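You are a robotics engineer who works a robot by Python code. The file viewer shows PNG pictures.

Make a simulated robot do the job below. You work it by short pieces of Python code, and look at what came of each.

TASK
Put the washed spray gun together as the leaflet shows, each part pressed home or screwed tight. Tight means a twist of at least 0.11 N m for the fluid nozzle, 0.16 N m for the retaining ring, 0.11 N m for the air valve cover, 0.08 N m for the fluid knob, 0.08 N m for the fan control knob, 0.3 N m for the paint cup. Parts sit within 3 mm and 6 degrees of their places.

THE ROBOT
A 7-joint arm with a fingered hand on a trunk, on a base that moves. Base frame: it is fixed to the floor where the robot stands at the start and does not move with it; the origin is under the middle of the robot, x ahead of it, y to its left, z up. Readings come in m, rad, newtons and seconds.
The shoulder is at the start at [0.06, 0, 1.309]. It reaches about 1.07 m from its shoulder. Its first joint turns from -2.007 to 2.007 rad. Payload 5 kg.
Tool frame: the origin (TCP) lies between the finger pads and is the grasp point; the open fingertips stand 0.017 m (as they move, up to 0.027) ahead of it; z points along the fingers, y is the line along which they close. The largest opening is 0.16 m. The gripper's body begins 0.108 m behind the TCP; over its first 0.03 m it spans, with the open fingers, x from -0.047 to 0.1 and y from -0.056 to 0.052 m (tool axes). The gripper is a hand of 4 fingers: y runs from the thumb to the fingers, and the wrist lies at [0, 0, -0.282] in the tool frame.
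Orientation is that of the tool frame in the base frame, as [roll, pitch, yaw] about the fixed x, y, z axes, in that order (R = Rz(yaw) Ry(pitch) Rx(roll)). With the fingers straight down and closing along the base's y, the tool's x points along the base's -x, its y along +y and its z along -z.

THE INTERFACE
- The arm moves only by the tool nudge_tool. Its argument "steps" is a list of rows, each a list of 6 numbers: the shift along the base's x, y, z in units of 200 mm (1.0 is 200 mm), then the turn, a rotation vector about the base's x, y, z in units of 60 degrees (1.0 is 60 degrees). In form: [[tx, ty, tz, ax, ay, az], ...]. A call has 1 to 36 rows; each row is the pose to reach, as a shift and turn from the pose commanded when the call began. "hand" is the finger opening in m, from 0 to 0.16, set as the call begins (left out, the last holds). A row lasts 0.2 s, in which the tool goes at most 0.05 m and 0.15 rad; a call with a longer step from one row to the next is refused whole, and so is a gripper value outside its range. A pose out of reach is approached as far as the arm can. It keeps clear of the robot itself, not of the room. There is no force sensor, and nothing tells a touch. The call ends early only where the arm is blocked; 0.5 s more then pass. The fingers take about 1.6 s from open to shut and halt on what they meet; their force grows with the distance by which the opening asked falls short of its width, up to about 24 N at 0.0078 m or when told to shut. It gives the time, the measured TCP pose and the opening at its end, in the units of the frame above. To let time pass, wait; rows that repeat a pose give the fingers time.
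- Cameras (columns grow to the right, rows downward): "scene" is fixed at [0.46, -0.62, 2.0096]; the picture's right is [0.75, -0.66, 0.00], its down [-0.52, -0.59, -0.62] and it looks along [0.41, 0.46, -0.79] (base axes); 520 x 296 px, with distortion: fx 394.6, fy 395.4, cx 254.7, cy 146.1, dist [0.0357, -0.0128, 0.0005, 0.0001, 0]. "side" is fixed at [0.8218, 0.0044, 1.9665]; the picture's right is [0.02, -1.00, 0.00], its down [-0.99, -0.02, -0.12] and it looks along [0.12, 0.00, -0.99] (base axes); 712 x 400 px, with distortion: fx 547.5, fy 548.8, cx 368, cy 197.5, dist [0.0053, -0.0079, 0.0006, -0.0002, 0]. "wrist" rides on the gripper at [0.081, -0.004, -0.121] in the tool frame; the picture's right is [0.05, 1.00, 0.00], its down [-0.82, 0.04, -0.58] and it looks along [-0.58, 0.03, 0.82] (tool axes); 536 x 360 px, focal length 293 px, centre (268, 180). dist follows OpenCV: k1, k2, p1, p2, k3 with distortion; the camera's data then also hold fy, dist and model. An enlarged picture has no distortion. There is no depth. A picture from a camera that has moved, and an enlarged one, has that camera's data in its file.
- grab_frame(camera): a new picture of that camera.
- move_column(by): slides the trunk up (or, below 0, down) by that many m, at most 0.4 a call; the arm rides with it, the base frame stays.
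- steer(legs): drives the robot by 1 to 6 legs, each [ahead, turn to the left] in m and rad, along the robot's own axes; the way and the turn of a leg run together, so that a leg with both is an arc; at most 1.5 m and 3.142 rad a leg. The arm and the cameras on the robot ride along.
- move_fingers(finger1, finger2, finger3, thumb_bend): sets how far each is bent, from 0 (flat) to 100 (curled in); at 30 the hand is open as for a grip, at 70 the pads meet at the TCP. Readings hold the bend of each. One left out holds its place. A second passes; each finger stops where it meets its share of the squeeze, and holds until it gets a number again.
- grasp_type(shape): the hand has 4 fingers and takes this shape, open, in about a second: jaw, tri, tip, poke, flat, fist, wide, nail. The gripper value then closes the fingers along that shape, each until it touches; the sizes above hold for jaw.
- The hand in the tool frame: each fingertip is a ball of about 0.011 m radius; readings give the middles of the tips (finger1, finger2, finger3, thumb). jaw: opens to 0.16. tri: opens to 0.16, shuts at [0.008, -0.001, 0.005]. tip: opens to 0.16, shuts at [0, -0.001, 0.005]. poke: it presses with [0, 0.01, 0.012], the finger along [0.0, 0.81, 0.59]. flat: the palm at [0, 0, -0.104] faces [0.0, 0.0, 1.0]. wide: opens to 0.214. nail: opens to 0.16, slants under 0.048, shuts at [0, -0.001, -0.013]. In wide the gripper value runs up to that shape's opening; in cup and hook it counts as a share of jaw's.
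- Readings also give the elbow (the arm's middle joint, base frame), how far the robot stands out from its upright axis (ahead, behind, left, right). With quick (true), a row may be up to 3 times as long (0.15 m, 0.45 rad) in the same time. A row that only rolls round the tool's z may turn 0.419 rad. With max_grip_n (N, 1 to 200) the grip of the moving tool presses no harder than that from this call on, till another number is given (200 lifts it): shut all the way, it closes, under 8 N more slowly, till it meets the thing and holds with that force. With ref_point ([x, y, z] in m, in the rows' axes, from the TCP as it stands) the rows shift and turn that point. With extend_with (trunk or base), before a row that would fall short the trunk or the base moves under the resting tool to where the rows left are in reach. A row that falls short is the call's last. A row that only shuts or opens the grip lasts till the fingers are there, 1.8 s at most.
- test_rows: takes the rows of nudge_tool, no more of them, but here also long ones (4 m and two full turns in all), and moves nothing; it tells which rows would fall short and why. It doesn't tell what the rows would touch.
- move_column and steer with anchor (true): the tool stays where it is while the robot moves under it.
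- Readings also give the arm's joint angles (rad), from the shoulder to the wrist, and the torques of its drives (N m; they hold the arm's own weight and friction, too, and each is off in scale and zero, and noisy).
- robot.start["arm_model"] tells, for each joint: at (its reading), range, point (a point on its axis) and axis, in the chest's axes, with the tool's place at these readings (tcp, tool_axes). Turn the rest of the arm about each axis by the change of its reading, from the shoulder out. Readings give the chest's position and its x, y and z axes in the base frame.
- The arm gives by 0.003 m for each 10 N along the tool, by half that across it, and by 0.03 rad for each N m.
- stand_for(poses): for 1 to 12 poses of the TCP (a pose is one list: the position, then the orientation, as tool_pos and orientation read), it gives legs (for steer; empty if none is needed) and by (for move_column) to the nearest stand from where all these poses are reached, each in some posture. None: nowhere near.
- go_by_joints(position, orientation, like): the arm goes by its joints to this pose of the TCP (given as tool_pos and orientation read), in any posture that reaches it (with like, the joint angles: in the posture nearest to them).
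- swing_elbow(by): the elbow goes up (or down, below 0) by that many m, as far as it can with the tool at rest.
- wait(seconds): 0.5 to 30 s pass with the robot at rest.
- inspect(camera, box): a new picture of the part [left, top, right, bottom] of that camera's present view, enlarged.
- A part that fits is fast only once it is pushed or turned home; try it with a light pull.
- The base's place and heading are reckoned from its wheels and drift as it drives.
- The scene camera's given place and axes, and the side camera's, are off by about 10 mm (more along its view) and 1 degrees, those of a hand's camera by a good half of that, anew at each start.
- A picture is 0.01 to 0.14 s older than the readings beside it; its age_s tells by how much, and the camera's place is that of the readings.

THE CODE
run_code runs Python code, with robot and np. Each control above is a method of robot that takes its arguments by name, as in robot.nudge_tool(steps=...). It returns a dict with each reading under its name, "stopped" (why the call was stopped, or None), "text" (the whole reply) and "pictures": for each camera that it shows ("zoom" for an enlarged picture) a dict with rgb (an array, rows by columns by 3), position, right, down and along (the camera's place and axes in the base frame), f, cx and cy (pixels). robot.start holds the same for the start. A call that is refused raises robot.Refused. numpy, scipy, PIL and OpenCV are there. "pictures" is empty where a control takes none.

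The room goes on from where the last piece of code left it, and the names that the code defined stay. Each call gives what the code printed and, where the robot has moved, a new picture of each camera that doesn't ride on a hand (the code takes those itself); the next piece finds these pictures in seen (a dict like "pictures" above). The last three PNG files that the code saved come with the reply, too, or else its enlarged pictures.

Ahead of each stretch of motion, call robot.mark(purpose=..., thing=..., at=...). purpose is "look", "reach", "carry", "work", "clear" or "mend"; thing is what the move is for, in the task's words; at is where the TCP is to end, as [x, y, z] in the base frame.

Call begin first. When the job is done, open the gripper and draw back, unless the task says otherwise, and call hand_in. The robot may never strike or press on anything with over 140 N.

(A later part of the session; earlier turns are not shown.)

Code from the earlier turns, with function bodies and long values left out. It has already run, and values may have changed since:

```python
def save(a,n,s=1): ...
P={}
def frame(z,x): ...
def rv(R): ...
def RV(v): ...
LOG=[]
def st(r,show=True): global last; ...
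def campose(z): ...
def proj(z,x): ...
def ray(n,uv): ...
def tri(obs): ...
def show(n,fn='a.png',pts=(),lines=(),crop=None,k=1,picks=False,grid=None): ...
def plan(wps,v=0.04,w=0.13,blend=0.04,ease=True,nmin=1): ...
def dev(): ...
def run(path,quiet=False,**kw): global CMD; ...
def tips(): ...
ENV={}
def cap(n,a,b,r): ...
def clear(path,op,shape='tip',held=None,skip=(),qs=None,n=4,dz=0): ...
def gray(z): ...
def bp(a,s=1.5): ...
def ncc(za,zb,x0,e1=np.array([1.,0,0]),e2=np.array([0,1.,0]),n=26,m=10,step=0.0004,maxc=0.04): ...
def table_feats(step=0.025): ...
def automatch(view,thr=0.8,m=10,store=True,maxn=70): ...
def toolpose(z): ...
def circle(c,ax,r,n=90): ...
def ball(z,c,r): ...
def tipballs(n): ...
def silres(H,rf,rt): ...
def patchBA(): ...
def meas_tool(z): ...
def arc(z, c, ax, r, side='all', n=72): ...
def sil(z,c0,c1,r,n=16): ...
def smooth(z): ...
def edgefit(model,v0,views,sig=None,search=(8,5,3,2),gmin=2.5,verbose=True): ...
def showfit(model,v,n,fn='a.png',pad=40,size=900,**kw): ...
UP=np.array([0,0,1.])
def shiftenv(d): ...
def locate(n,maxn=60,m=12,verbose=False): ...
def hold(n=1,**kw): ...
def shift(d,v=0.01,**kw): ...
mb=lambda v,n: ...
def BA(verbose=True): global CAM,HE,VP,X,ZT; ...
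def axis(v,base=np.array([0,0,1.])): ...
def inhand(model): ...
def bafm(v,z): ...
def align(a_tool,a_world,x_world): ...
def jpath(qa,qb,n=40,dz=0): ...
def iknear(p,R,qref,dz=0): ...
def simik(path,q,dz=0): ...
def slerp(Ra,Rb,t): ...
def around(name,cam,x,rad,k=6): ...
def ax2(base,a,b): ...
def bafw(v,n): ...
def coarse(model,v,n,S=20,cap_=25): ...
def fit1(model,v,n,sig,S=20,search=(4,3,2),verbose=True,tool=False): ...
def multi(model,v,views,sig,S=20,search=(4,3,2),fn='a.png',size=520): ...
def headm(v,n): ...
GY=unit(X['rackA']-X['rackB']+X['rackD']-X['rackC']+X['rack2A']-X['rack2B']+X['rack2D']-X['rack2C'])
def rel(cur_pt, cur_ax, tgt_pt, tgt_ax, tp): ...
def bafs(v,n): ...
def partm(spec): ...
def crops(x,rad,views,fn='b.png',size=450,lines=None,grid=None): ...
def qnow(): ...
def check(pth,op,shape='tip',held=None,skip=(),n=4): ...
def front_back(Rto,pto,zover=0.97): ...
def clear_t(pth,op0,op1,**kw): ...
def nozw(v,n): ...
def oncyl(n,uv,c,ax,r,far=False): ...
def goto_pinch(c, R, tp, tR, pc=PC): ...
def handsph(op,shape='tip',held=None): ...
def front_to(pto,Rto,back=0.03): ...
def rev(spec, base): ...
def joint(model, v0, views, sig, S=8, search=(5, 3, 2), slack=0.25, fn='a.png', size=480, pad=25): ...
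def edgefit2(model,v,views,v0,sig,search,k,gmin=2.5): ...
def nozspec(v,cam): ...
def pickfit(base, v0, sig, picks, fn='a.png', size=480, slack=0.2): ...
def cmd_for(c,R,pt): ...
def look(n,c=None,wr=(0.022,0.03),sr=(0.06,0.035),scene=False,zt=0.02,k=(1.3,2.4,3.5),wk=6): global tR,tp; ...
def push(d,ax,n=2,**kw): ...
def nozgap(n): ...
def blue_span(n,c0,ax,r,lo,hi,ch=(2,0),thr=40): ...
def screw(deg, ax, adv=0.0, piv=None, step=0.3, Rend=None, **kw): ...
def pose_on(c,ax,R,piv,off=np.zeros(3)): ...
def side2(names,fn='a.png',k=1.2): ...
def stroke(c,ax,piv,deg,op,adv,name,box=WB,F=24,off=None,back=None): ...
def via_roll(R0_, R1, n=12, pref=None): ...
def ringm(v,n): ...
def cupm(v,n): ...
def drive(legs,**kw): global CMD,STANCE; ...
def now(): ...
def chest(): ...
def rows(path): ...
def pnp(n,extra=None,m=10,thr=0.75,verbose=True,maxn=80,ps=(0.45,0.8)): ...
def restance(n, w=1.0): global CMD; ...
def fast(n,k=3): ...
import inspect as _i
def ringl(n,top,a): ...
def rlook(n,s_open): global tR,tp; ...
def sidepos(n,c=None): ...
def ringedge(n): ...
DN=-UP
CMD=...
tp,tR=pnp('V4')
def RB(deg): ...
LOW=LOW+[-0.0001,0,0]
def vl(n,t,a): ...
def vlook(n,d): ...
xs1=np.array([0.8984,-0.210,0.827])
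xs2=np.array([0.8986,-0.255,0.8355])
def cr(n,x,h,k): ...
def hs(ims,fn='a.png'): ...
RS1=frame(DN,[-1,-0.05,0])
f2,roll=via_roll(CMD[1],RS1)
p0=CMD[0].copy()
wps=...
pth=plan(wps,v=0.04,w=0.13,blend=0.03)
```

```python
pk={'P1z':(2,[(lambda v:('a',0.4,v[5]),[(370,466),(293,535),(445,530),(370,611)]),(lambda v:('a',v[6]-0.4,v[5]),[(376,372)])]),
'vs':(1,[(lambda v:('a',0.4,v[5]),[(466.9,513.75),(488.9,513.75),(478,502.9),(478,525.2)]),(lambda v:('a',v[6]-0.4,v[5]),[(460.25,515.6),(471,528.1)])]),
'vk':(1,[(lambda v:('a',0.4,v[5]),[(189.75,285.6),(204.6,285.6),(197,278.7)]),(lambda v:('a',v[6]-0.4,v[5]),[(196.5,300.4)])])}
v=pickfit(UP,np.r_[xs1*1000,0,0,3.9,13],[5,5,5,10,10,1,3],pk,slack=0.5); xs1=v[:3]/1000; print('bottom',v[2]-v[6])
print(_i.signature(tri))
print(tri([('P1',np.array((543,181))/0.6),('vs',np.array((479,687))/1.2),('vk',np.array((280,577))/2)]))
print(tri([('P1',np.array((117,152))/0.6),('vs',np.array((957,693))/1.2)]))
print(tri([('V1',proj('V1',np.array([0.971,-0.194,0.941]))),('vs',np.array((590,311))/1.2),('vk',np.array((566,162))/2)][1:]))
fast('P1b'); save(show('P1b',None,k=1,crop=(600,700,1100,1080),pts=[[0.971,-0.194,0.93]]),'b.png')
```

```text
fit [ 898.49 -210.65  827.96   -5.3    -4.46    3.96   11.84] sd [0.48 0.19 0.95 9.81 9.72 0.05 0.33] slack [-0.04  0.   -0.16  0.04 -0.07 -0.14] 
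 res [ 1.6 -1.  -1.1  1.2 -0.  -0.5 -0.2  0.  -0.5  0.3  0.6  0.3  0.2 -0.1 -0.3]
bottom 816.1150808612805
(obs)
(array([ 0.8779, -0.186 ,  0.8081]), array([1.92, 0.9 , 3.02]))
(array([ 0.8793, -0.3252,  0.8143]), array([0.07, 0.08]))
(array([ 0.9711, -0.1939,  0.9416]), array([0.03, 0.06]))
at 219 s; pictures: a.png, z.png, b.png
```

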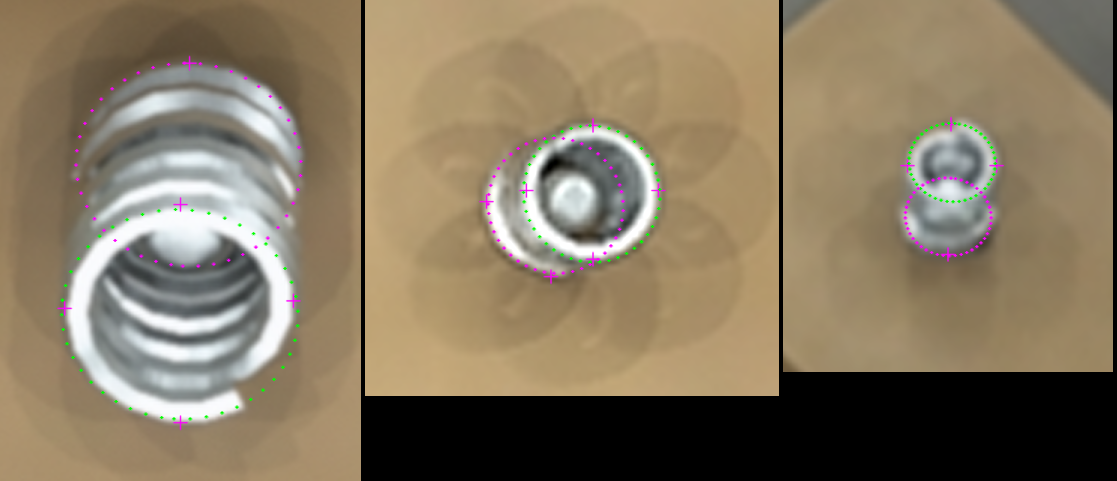

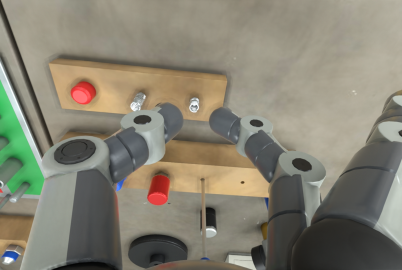

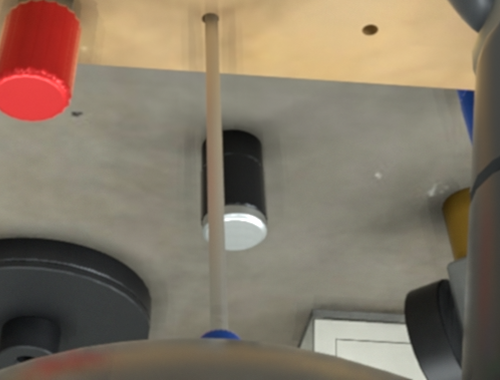

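```python
hs([show(n,None,k=2.0,grid=20) for n in('A4s','A5s')]); hs([show(n,None,k=2.0,grid=20) for n in('A6s',)],'b.png')
print([(n,P[n]['tp']) for n in ('A4s','A5s','A6s')])
```

```text
[('A4s', array([0.9382, 0.2233, 1.0606])), ('A5s', array([0.9385, 0.2171, 1.0618])), ('A6s', array([0.9381, 0.2167, 1.0617]))]
at 219 s; pictures: a.png, b.png
```

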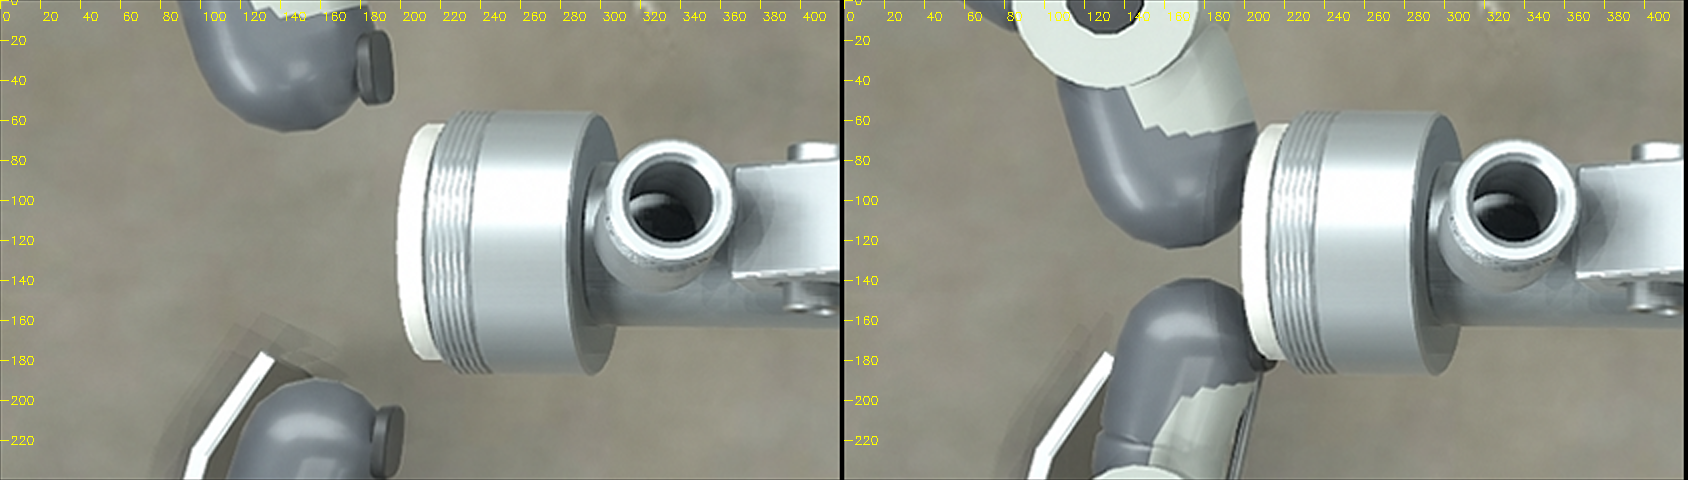

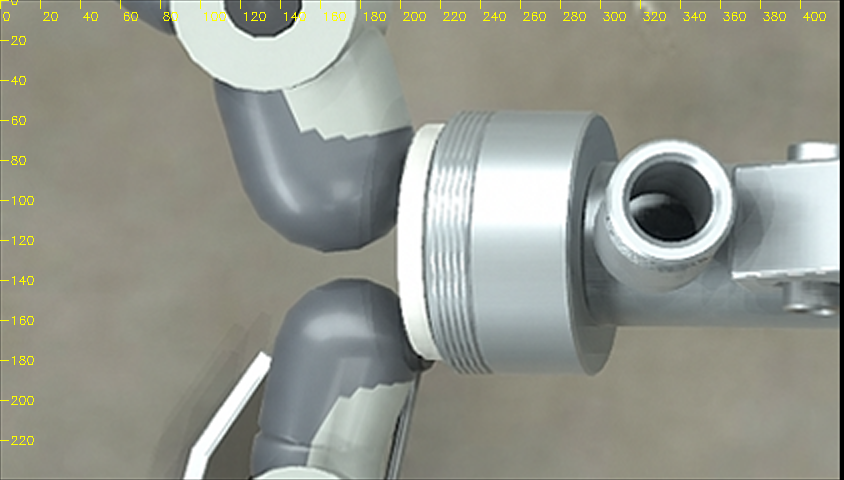

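```python
for l in LOG[:22]:
    if 'fingertips' in l: print(l['clock'],l['opening'],l['tool_pos'],l['fingertips'][1],l['fingertips'][3],l['orientation'])
```

```text
2.7 0.1601 [0.6989, -0.1909, 1.0099] [-0.0004, 0.0903, 0.0059] [-0.0005, -0.0921, 0.0042] [3.14, 0.0, -2.903]
4.9 0.1601 [0.9212, -0.1429, 1.0105] [-0.0004, 0.0903, 0.0059] [-0.0005, -0.0921, 0.0042] [3.141, -0.001, -2.913]
5.8 0.1601 [0.9215, -0.1429, 1.0103] [-0.0004, 0.0903, 0.0059] [0.0005, -0.0933, 0.0045] [3.141, -0.001, -2.913]
8.9 0.0559 [0.9567, -0.0048, 0.8688] [-0.0001, 0.0378, 0.0062] [0.0004, -0.0405, 0.0038] [3.139, -0.002, -1.641]
10.1 0.044 [0.9481, -0.0047, 0.8322] [0.0, 0.0328, 0.0066] [0.0, -0.0365, 0.0041] [3.13, 0.119, -1.649]
11.1 0.0443 [0.9472, -0.0061, 0.8195] [0.0, 0.0328, 0.0066] [-0.0004, -0.036, 0.0038] [3.133, 0.119, -1.649]
11.5 0.0446 [0.9474, -0.0062, 0.8191] [0.0, 0.0328, 0.0066] [-0.0004, -0.036, 0.0038] [3.138, 0.118, -1.647]
12.2 0.0354 [0.947, -0.0066, 0.8192] [0.0006, 0.0267, 0.0065] [0.0006, -0.0315, 0.0041] [3.137, 0.118, -1.649]
14.2 0.0018 [0.9472, -0.0124, 0.8592] [0.0006, 0.0084, 0.0062] [0.0004, -0.0162, 0.0047] [3.13, 0.119, -1.649]
15.1 0.1584 [0.947, -0.0123, 0.8591] [0.0, 0.084, 0.008] [0.0005, -0.0851, 0.0068] [3.13, 0.119, -1.649]
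16.8 0.0703 [0.9471, -0.0102, 0.8386] [0.0003, 0.0349, -0.0085] [0.0, -0.0559, 0.0055] [3.13, 0.119, -1.649]
17.9 0.0442 [0.9471, -0.0103, 0.8386] [-0.0005, 0.0295, -0.0133] [0.0006, -0.0356, -0.0106] [3.13, 0.119, -1.649]
19.5 0.0414 [0.948, -0.0053, 0.8024] [0.0003, 0.032, -0.012] [-0.0003, -0.0344, -0.014] [3.138, 0.058, -1.651]
20.0 0.0414 [0.9504, -0.0039, 0.8007] [0.0003, 0.032, -0.012] [-0.0003, -0.0344, -0.014] [3.138, 0.056, -1.651]
20.5 0.0415 [0.9514, -0.0036, 0.798] [0.0003, 0.032, -0.012] [-0.0003, -0.0344, -0.014] [3.138, 0.058, -1.651]
20.7 0.0414 [0.9513, -0.0035, 0.7978] [0.0003, 0.032, -0.012] [-0.0003, -0.0344, -0.014] [3.138, 0.056, -1.651]
22.0 0.0282 [0.9511, -0.0073, 0.7989] [0.0003, 0.0221, -0.0116] [0.0006, -0.0284, -0.0145] [3.136, 0.056, -1.653]
23.0 0.0254 [0.9514, -0.0062, 0.8098] [0.0003, 0.0221, -0.0116] [0.0006, -0.027, -0.0134] [3.134, 0.052, -1.651]
24.3 0.0253 [0.9532, -0.0086, 0.8286] [0.0001, 0.0235, -0.0116] [0.0006, -0.027, -0.0134] [3.135, 0.05, -1.651]
29.5 0.0245 [0.9407, 0.2556, 1.0614] [-0.0006, 0.0208, -0.0131] [-0.0007, -0.0257, -0.0135] [-1.852, -1.365, -2.861]
30.8 0.0245 [0.9392, 0.2229, 1.0595] [-0.0006, 0.0208, -0.0131] [-0.0007, -0.0257, -0.0135] [-1.772, -1.374, -2.909]
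32.2 0.0231 [0.9406, 0.2148, 1.0594] [0.0001, 0.0209, -0.0114] [-0.0007, -0.0257, -0.0135] [-1.776, -1.371, -2.903]
at 219 s; pictures: none, as the robot has not moved
```

```python
a_=np.radians(32); RS1=frame(DN,[-np.cos(a_),-np.sin(a_),0])
pth=plan([(np.array([xs1[0],xs1[1],0.878]),RS1)],v=0.012,w=0.14); assert check(pth,0.018,'tip')
run(pth,quiet=True); st(robot.grasp_type(shape='nail'),False)
p0=CMD[0].copy()
run([(p0-[0,0,d],CMD[1]) for d in(0,0,0,0,0.002,0.005,0.009,0.014,0.02,0.027,0.033,0.036)],hand=0.016); tips()
look('P2',c=xs1-[0,0,0.0],wr=(0.03,0.03),sr=None,scene=(0.1,0.08),k=(1.3,2.4,2.4)); show('P2','b.png',k=0.6)
```

```text
6 every row is in reach ik 0.0 minmargin [0.69 1.2  2.32 0.55 2.12 2.5  0.54] qend [ 1.26  0.89  0.25  2.01 -0.75  0.37 -2.47]
   [('spr2', 'thumb', 0, 14), ('spr1', 'f2', 0, 18), ('needle', 'backbox', 0, 25), ('rack2', 'thumb', 0, 30)]
t 227.1 stop None pos [0.8977, -0.2095, 0.8407] dev mm [-0.6  1.3 -1.3] mrad [ 1.4  0.8 -4.6] open 0.0168 q [1.22, 0.974, 0.195, 1.976, -0.766, 0.298, -2.405] cz 1.3094
tips [[0.0306, 0.1247, -0.0148], [-0.0001, 0.0186, -0.0117], [-0.0297, 0.1231, -0.0142], [0.0003, -0.0211, -0.0141]] bend [1.0, 71.0, 1.0, 57.0] open 0.0168
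P2 matches 22 vis-meas [-0.11  0.42 -0.19 -0.35  0.62 -1.02] vis-cmd [-1.01  1.35 -1.79] [ 0.   1.5 -4.3]
at 227 s; pictures: scene, side, a.png, c.png, b.png
```

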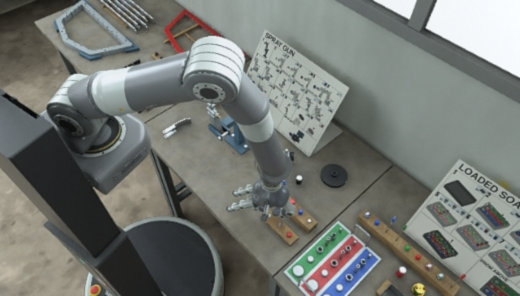

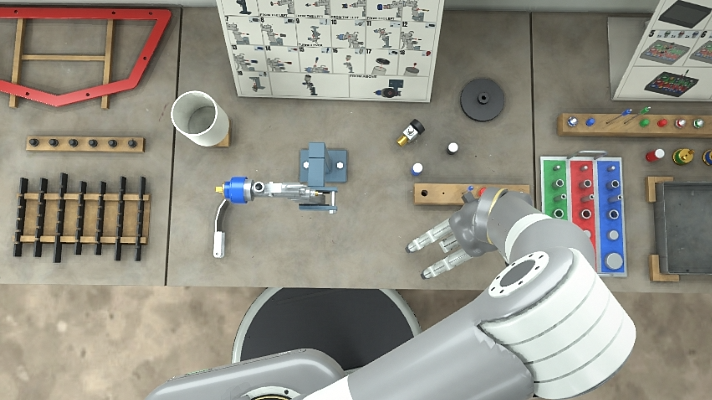

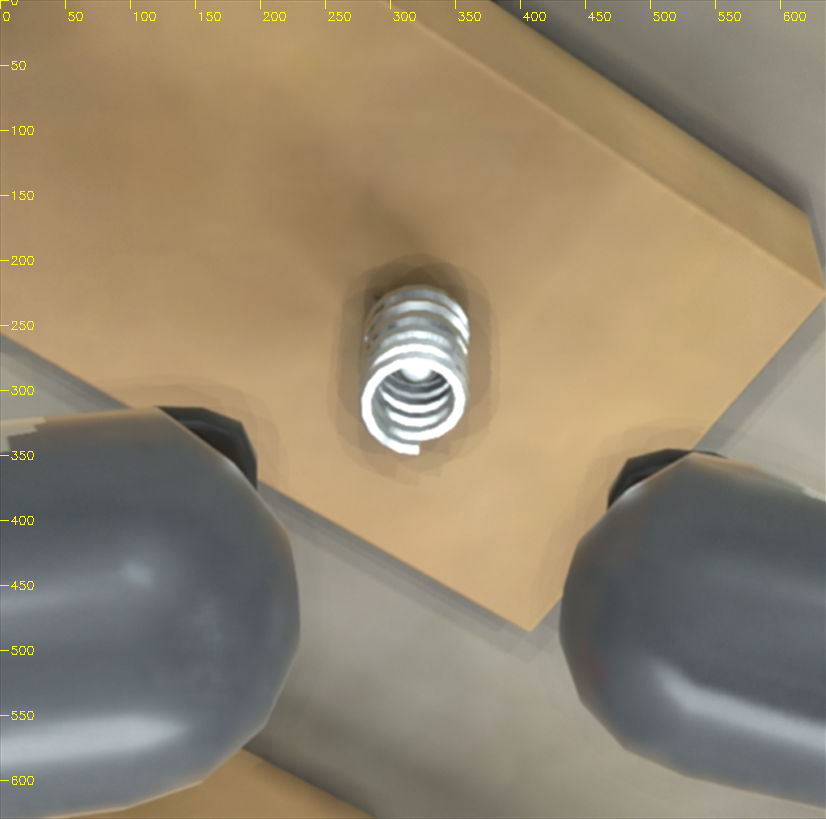

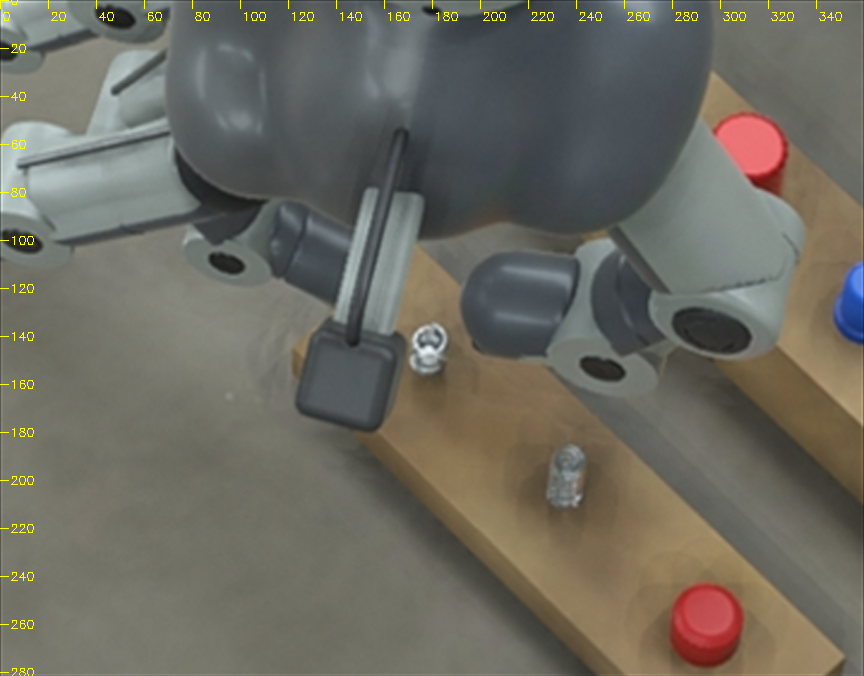

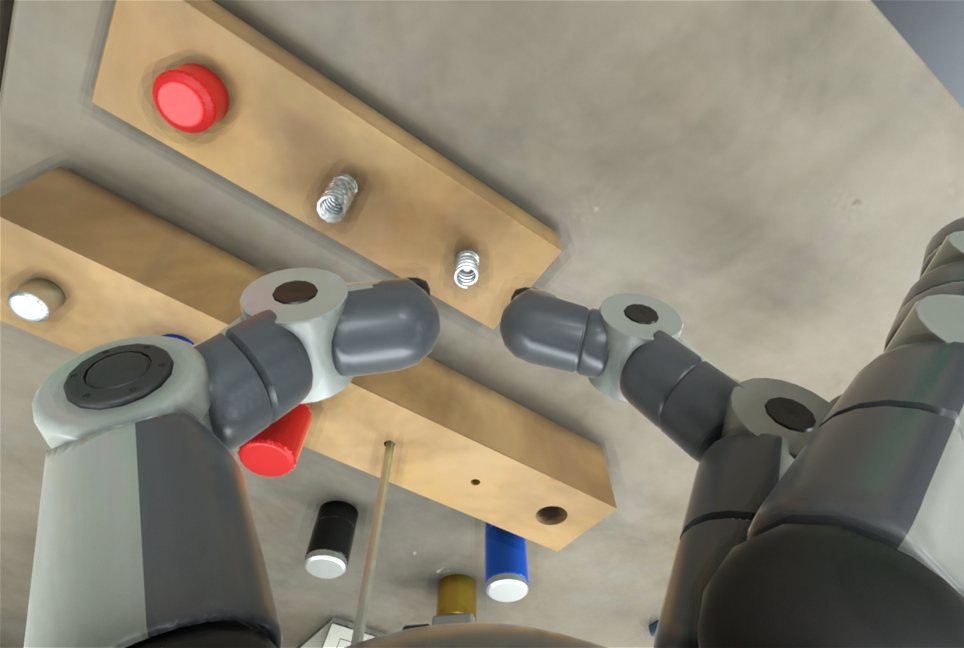

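```python
cp,cR_=campose('P2')
def intool(n,uv,xt):
    o,d=ray(n,np.array(uv,float)); t_p,t_R=toolpose(n); ot=t_R.T@(o-t_p); dt=t_R.T@d; return ot+dt*(xt-ot[0])/dt[0]
for nm,uv,xt in(('th dist',(294,292),0.0135),('th dist edge',(240,300),0.0135),('th mid',(118,370),0.017),('th mid edge',(34,410),0.017),('f2 dist',(641,314),0.0115),('f2 dist edge',(684,322),0.0115),('f2 mid',(790,413),0.013),('f2 mid edge',(731,400),0.013)):
    q=intool('P2',np.array(uv)/0.6,xt); w=np.array([xs1[0],xs1[1],0.814])+RS1@(q*[0,1,1]); print(nm,(q*1000).round(1),w.round(3))
print(ENV['rack'],ENV['rack2'])
print(tri([('P2',np.array((560,248))/0.6),('vs',np.array((479,687))/1.2)]), tri([('P2',np.array((93,103))/0.6),('vs',np.array((954,558))/1.2)]))
```

```text
th dist [ 13.5 -43.6 -21.4] [ 0.922 -0.248  0.835]
th dist edge [ 13.5 -54.9 -26. ] [ 0.928 -0.257  0.84 ]
th mid [ 17.  -65.5 -56.2] [ 0.933 -0.266  0.87 ]
th mid edge [ 17.  -73.4 -67. ] [ 0.937 -0.273  0.881]
f2 dist [ 11.5  43.1 -20.5] [ 0.876 -0.174  0.835]
f2 dist edge [ 11.5  53.4 -23.2] [ 0.87  -0.165  0.837]
f2 mid [ 13.   64.3 -55.7] [ 0.864 -0.156  0.87 ]
f2 mid edge [ 13.   53.4 -52.6] [ 0.87  -0.165  0.867]
('b', array([ 0.9515, -0.339 ,  0.7975]), array([ 0.9935, -0.096 ,  0.832 ])) ('b', array([ 0.8755, -0.329 ,  0.7975]), array([ 0.9175, -0.186 ,  0.811 ]))
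(array([ 0.8788, -0.1859,  0.811 ]), array([0.17, 0.2 ])) (array([ 0.9191, -0.3249,  0.8133]), array([0.23, 0.27]))
at 227 s; pictures: none, as the robot has not moved
```

```python
pk['P2z']=(1.3,[(lambda v:('a',0.4,v[5]),[(414,357),(361,408),(467,400),(405,453)]),(lambda v:('a',v[6]-0.4,v[5]),[(418,286)])])
v=pickfit(UP,np.r_[xs1*1000,0,0,3.9,12],[5,5,5,3,3,1,3],pk,slack=0.7); xs1=v[:3]/1000; print('bottom',v[2]-v[6])
PN=np.array([0,-0.0006,-0.013])
pg=goto_pinch(np.array([xs1[0],xs1[1],0.8145+0.013]),RS1,tp,tR,PN); Rg=RV(-0.8*rv(tR@CMD[1].T))@CMD[1]
print(pg,CMD[0])
run([(pg+[0,0,d],Rg) for d in(0.02,0.012,0.006,0.003,0.002)])
fast('P3'); tp,tR=pnp('P3'); print('pinch',(tp+tR@PN-xs1)*1000)
around('P3z','wrist',xs1,(0.03,0.025)); show('P3z','a.png',k=1.2,pts=[tp+tR@PN,xs1],grid=50)
```

```text
fit [ 898.44 -210.65  828.     -1.05   -0.69    3.96   11.84] sd [0.47 0.23 0.91 3.04 3.   0.04 0.19] slack [-0.04  0.05 -0.18 -0.02 -0.04 -0.19  0.04 -0.06] 
 res [ 2.  -1.  -1.1  1.  -0.2 -0.5 -0.2  0.  -0.5  0.3  0.5  0.3  0.2 -0.2 -0.3  0.9 -1.  -0.7  1.1  0.2]
bottom 816.1525000373092
[ 0.8991 -0.2115  0.8163] [ 0.8985 -0.2107  0.842 ]
t 228.4 stop None pos [0.897, -0.2108, 0.8155] dev mm [-1.9  0.8 -2.8] mrad [-0.5  3.2 -0. ] open 0.0168 q [1.199, 1.031, 0.169, 1.943, -0.775, 0.264, -2.386] cz 1.3094
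P3 matches 6 vis-meas [ 0.5   0.94  0.7   0.29 -0.1  -0.14] vis-cmd [-1.51  1.81 -1.95] [-0.7  2.6  0.9]
pinch [-0.4837  0.4695  1.3383]
at 228 s; pictures: scene, side, z.png, a.png
```

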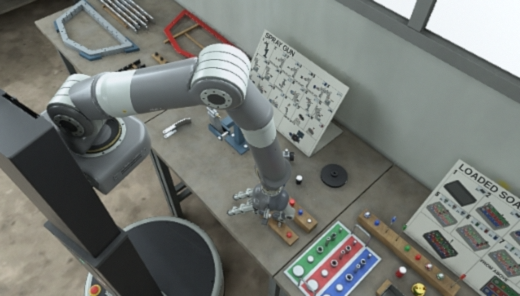

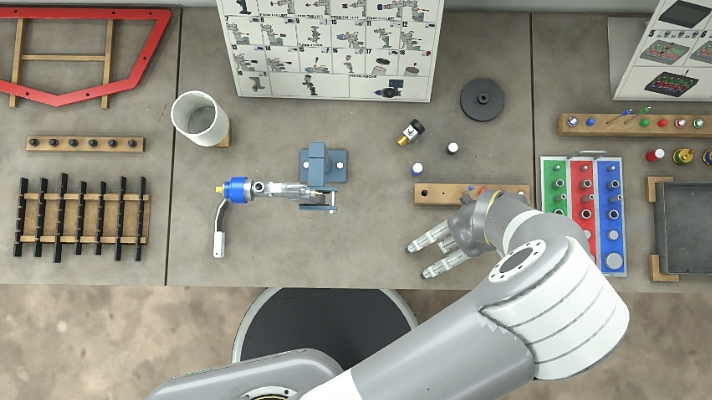

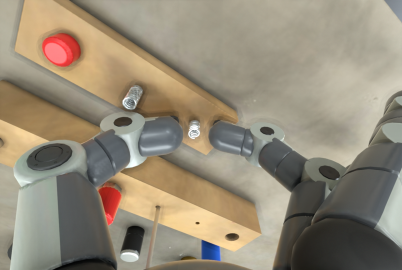

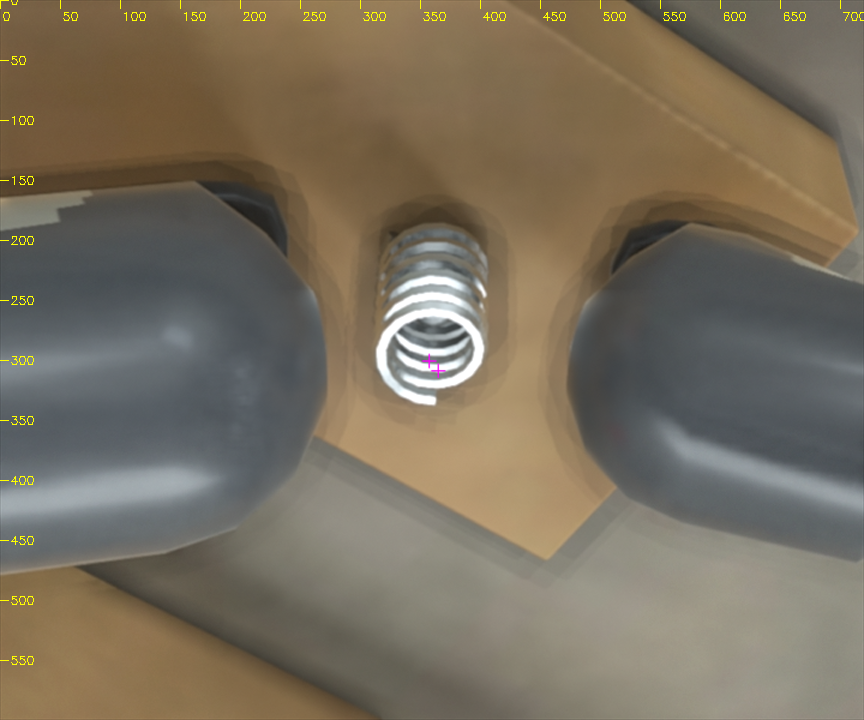

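```python
p0=CMD[0]+[0.0004,-0.0006,0]
run([(p0-[0,0,d],CMD[1]) for d in(0.0025,0.004)]); tips()
fast('P4'); tp,tR=pnp('P4'); print('pinch',(tp+tR@PN-xs1)*1000)
around('P4z','wrist',xs1,(0.03,0.025)); show('P4z','a.png',k=1.2,pts=[tp+tR@PN,xs1],grid=50)
```

```text
t 229.1 stop None pos [0.8998, -0.2114, 0.8123] dev mm [ 0.5  0.8 -2. ] mrad [-0.5  3.2 -0. ] open 0.017 q [1.197, 1.042, 0.169, 1.93, -0.777, 0.264, -2.386] cz 1.3094
tips [[0.0306, 0.1247, -0.0148], [-0.0001, 0.0186, -0.0117], [-0.0297, 0.1231, -0.0142], [0.0003, -0.0211, -0.0141]] bend [1.0, 71.0, 1.0, 57.0] open 0.017
P4 matches 2 vis-meas [0. 0. 0. 0. 0. 0.] vis-cmd [-0.33  0.36 -1.64] [-0.5  2.8  1.5]
pinch [ 1.1006 -1.5846 -2.344 ]
at 229 s; pictures: scene, side, z.png, a.png
```

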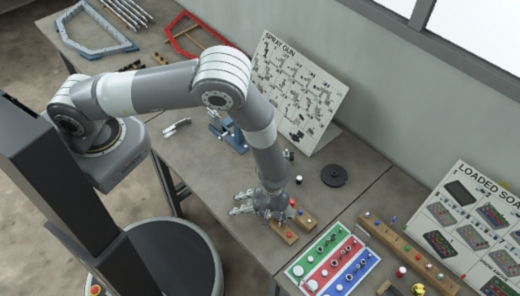

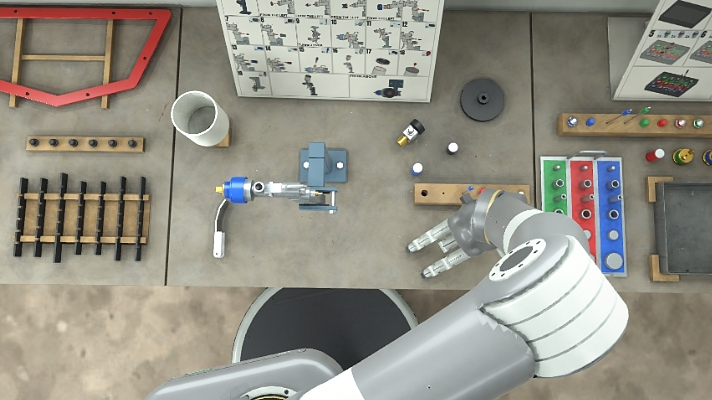

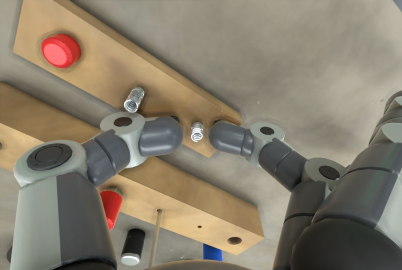

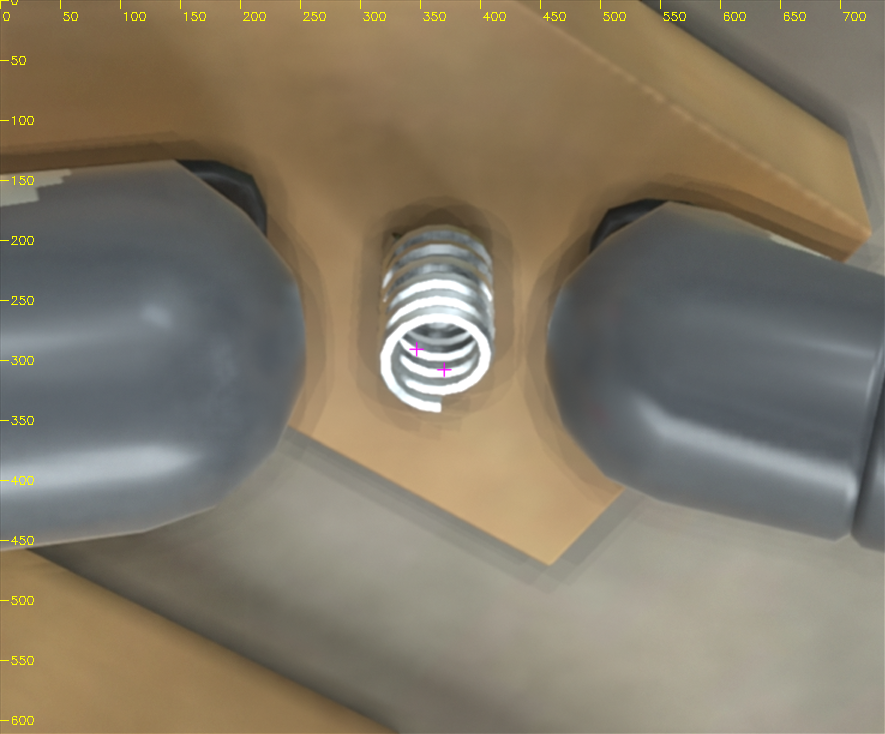

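```python
p0=CMD[0]+[-0.0003,0.0003,-0.0012]
run([(p0,CMD[1])]); hold(2,hand=0.0,max_grip_n=5); tips()
around('P5z','wrist',xs1,(0.03,0.025)); show('P5z','a.png',k=1.2,grid=50)
```

```text
t 229.7 stop None pos [0.8995, -0.2111, 0.8121] dev mm [ 0.5  0.8 -1. ] mrad [-2.4  2.1  0. ] open 0.0166 q [1.196, 1.042, 0.166, 1.934, -0.777, 0.258, -2.382] cz 1.3095
t 230.6 stop None pos [0.8993, -0.211, 0.8122] dev mm [ 0.3  0.9 -0.9] mrad [-0.5  3.2 -0. ] open 0.0063 q [1.196, 1.042, 0.168, 1.934, -0.777, 0.26, -2.382] cz 1.3094
tips [[0.0301, 0.1244, -0.015], [0.0003, 0.0127, -0.0121], [-0.0297, 0.1231, -0.0142], [-0.0001, -0.0154, -0.0138]] bend [2.0, 74.0, 1.0, 60.0] open 0.0063
at 231 s; pictures: scene, side, a.png
```

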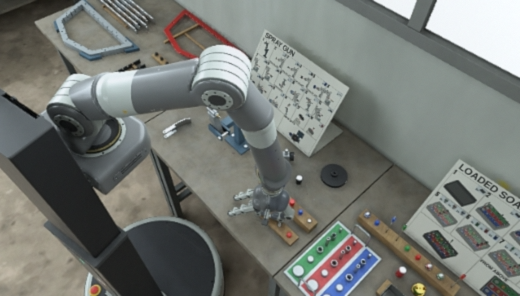

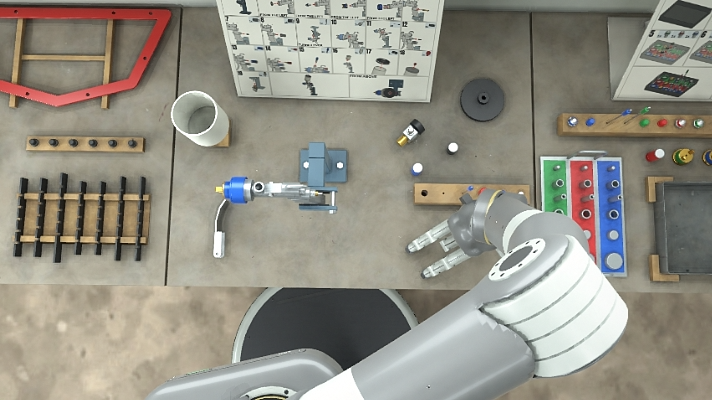

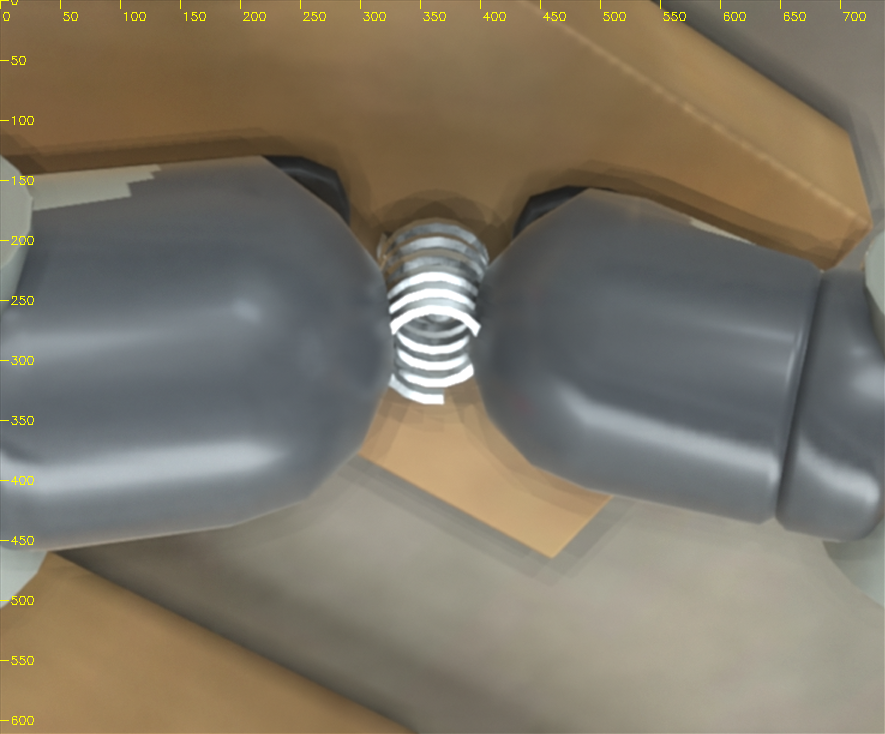

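```python
ENV.pop('spr1',None)
robot.mark(purpose='carry',thing='short spring (air valve spring)',at=[0.942,0.09,1.03])
p0=CMD[0].copy(); run([(p0+[0,0,d],CMD[1]) for d in(0.003,0.008,0.015,0.023,0.03)]); tips()
fast('P6'); tp,tR=pnp('P6'); cc=tp+tR@[0,0,-0.008]
around('P6z','wrist',cc,(0.03,0.025)); show('P6z','a.png',k=1.2,grid=50); around('P6c','scene',cc,(0.05,0.04)); show('P6c','b.png',k=4)
```

```text
t 231.9 stop None pos [0.8987, -0.2084, 0.8407] dev mm [-0.3  3.5 -2.4] mrad [-2.4  2.1  0. ] open 0.0052 q [1.222, 0.974, 0.201, 1.974, -0.777, 0.302, -2.405] cz 1.3094
tips [[0.03, 0.1006, 0.0018], [-0.0006, 0.0108, -0.0116], [-0.0303, 0.1065, -0.0003], [0.0005, -0.0158, -0.015]] bend [22.0, 74.0, 16.0, 87.0] open 0.0052
P6 matches 15 vis-meas [-0.1   0.08  0.3   0.14 -0.45 -0.3 ] vis-cmd [-0.49  2.55 -2.17] [-2.3  1.4  1.1]
at 232 s; pictures: scene, side, z.png, a.png, b.png
```

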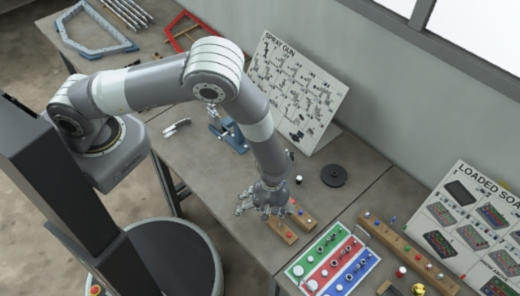

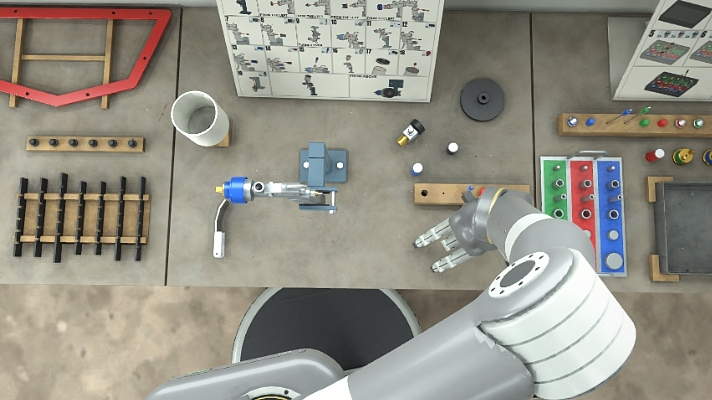

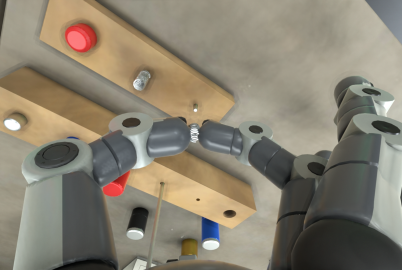

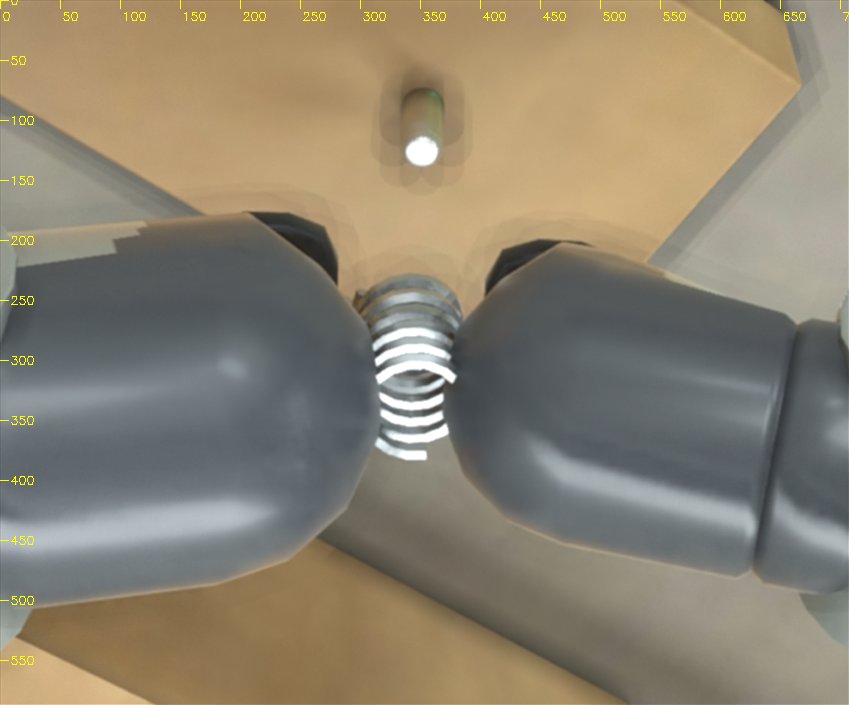

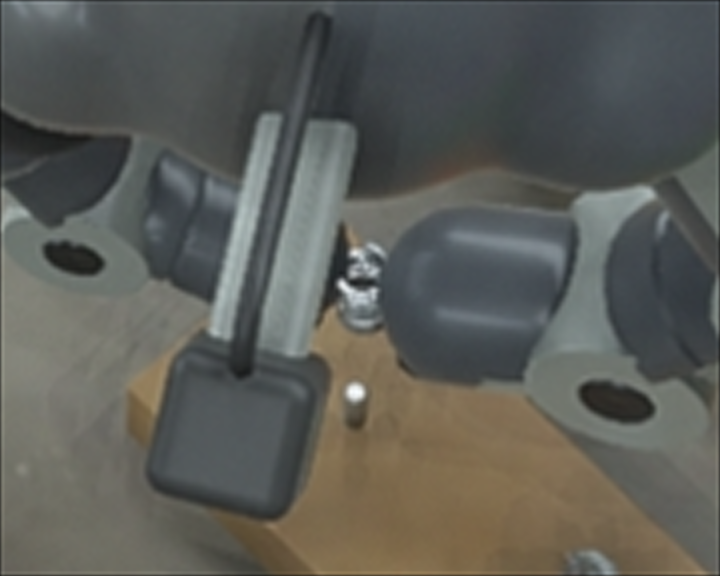

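```python
_hs3=handsph
def handsph(op,shape='tip',held=None):
    if shape!='nail': return _hs3(op,shape,held)
    S,N=_hs3(op,'tip',held); keep=[i for i,n in enumerate(N) if n not in('thumb','f2')]; S=[S[i] for i in keep]; N=[N[i] for i in keep]
    for n,sg,e in(('thumb',-1,0.002),('f2',1,0)):
        h=op/2; pts=np.array([[0,sg*0.038,-0.113],[0,sg*(0.059+0.6*h),-0.056],[0,sg*(0.035+h),-0.021],[0,sg*(h+0.011+e),-0.012-e]]); rs=[0.016,0.016+e,0.013+e,0.011+e]
        for i in range(3):
            for t in(0,0.33,0.67,1): S.append(np.r_[pts[i]*(1-t)+pts[i+1]*t,rs[i]*(1-t)+rs[i+1]*t]); N.append(n)
    return np.array(S),N
OFFB=np.array([-0.8,1.3,-2.1])*1e-3
Rb=RB(25); f2,roll=via_roll(CMD[1],Rb); print(roll)
pB=LOW-GY*0.019-Rb@[0,-0.0015,-0.002]-OFFB
wps=[(CMD[0]+[-0.004,0.005,0.06],f2(0.0,0.1)),(np.array([0.90,-0.16,0.98]),f2(0.15,0.4)),(np.array([0.93,-0.04,1.04]),f2(0.75,0.9)),(pB-GY*0.035,Rb),(pB,Rb)]
pth=plan(wps,v=0.04,w=0.13,blend=0.03); assert check(pth,0.006,'nail',held=[[0,0,-0.006,0.004]],n=6)
run(pth); tips()
look('P7',c=LOW-GY*0.018,wr=(0.025,0.025),sr=(0.045,0.025),scene=(0.05,0.04),k=(1.5,3.2,4))
```

```text
1.6908747623516267
21 every row is in reach ik 0.0 minmargin [0.51 1.03 2.11 0.52 2.11 1.02 0.61] qend [ 1.37  1.3   0.46  1.74 -0.04  1.76 -2.1 ]
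   [('valve_in', 'held', 20, 7), ('lowb', 'held', 20, 19), ('needle', 'arm', 20, 23), ('handle2', 'f2', 20, 24), ('handle', 'thumb', 20, 27), ('clamp', 'thumb', 20, 33)]
t 236.6 stop None pos [0.9435, 0.0765, 1.0318] dev mm [-0.8  1.  -0.8] mrad [ 0.8  0.5 -1.4] open 0.0052 q [1.365, 1.297, 0.454, 1.74, -0.035, 1.759, -2.108] cz 1.309
tips [[0.03, 0.1006, 0.0018], [-0.0006, 0.0108, -0.0116], [-0.0303, 0.1065, -0.0003], [0.0005, -0.0158, -0.015]] bend [22.0, 74.0, 16.0, 87.0] open 0.0052
P7 matches 14 vis-meas [ 0.43  0.83 -0.42  0.59  0.13 -1.04] vis-cmd [ 0.39  0.99 -1.59] [ 1.4  0.3 -2.9]
at 237 s; pictures: scene, side, a.png, b.png, c.png
```

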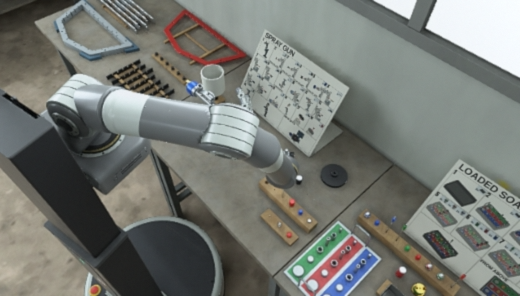

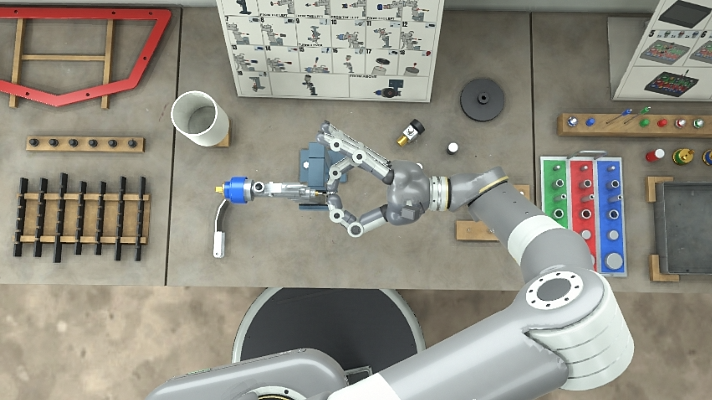

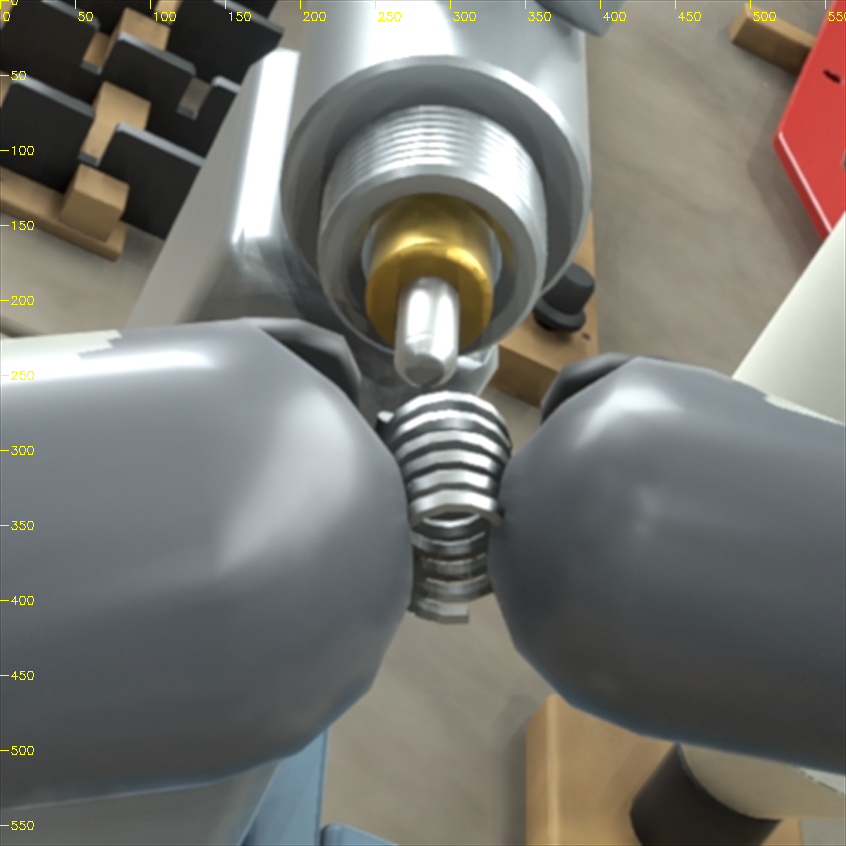

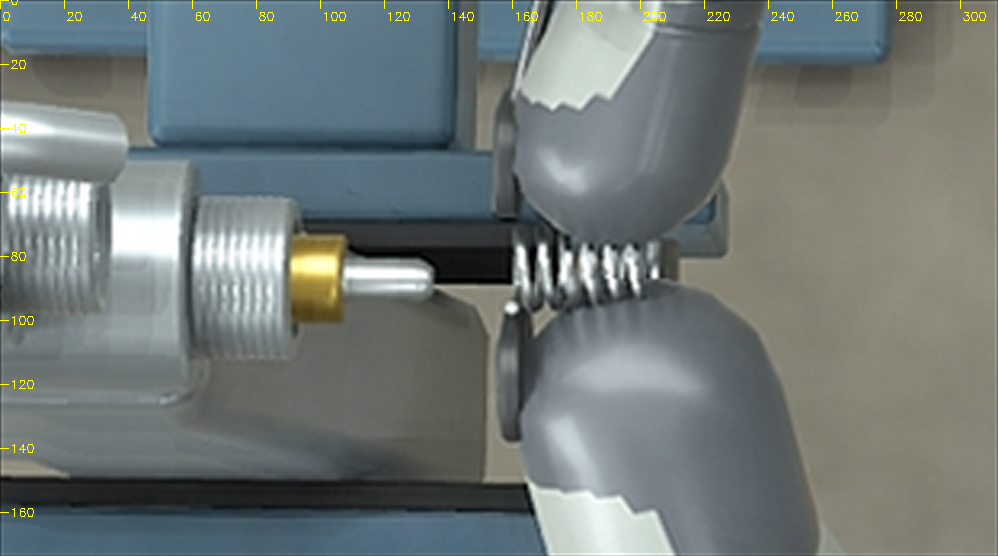

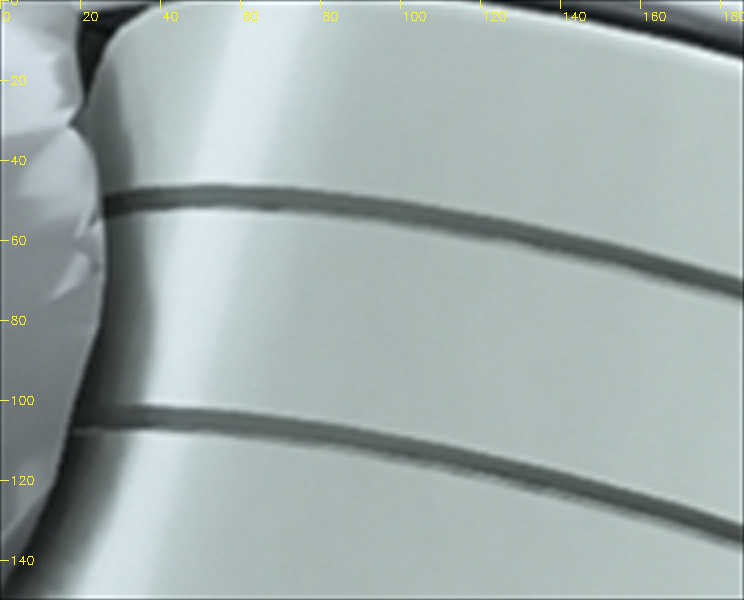

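```python
pk={'P7z':(1.5,[(('p',0),[(426,366)]),(('a',8.3,3.92),[(430,240),(365,295),(494,300)])]),
'P7s':(3.2,[(('p',0),[(433,281)]),(('s',8,12,3.92),[(320,236),(320,322)])])}
v=pickfit(-GY,np.r_[(LOW-GY*0.012)*1000,0,0],[3,3,3,2,2],pk,slack=0.05,fn='a.png'); se=v[:3]/1000; print((se-LOW)*1000)
pk={'P7z':(1.5,[(('a',0.4,3.96),[(450,391),(512,440),(385,430)]),(('a',11.45,3.96),[(455,490),(450,623)])]),
'P7s':(3.2,[(('p',0),[(513,271)]),(('s',0,12,3.96),[(535,311),(525,227)]),(('p',11.85),[(658,266)])])}
v=pickfit(GY,np.r_[(LOW-GY*0.019)*1000,0,0],[3,3,3,60,60],pk,slack=0.05,fn='b.png'); sf=v[:3]/1000; sa=ax2(GY,v[3],v[4]); print('front-stem',(sf-se)*1000,sa-GY,'tool',tR.T@(sf-tp)*1000)
```

```text
fit [ 941.64   81.42 1030.17    0.04   -0.16] sd [0.07 0.21 0.13 1.97 1.99] slack [-0.   -0.   -0.   -0.01] 
 res [-0.   0.4  0.6  1.8  1.4 -0.2 -0.   0.1  0.4]
[ -0.2018 -12.61     0.3005]
fit [ 943.13   73.15 1030.32  -15.09  -86.09] sd [ 0.03  0.19  0.12 16.69 13.16] slack [ 0.01  0.   -0.01  0.04] 
 res [-1.   0.4  1.7 -0.9 -5.5 -3.9  1.3  0.1  1.3  0.6  0.3]
front-stem [ 1.4944 -8.2639  0.148 ] [-0.015  -0.0039 -0.0858] tool [-0.0388 -1.5464 -3.5672]
at 237 s; pictures: a.png, b.png
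```

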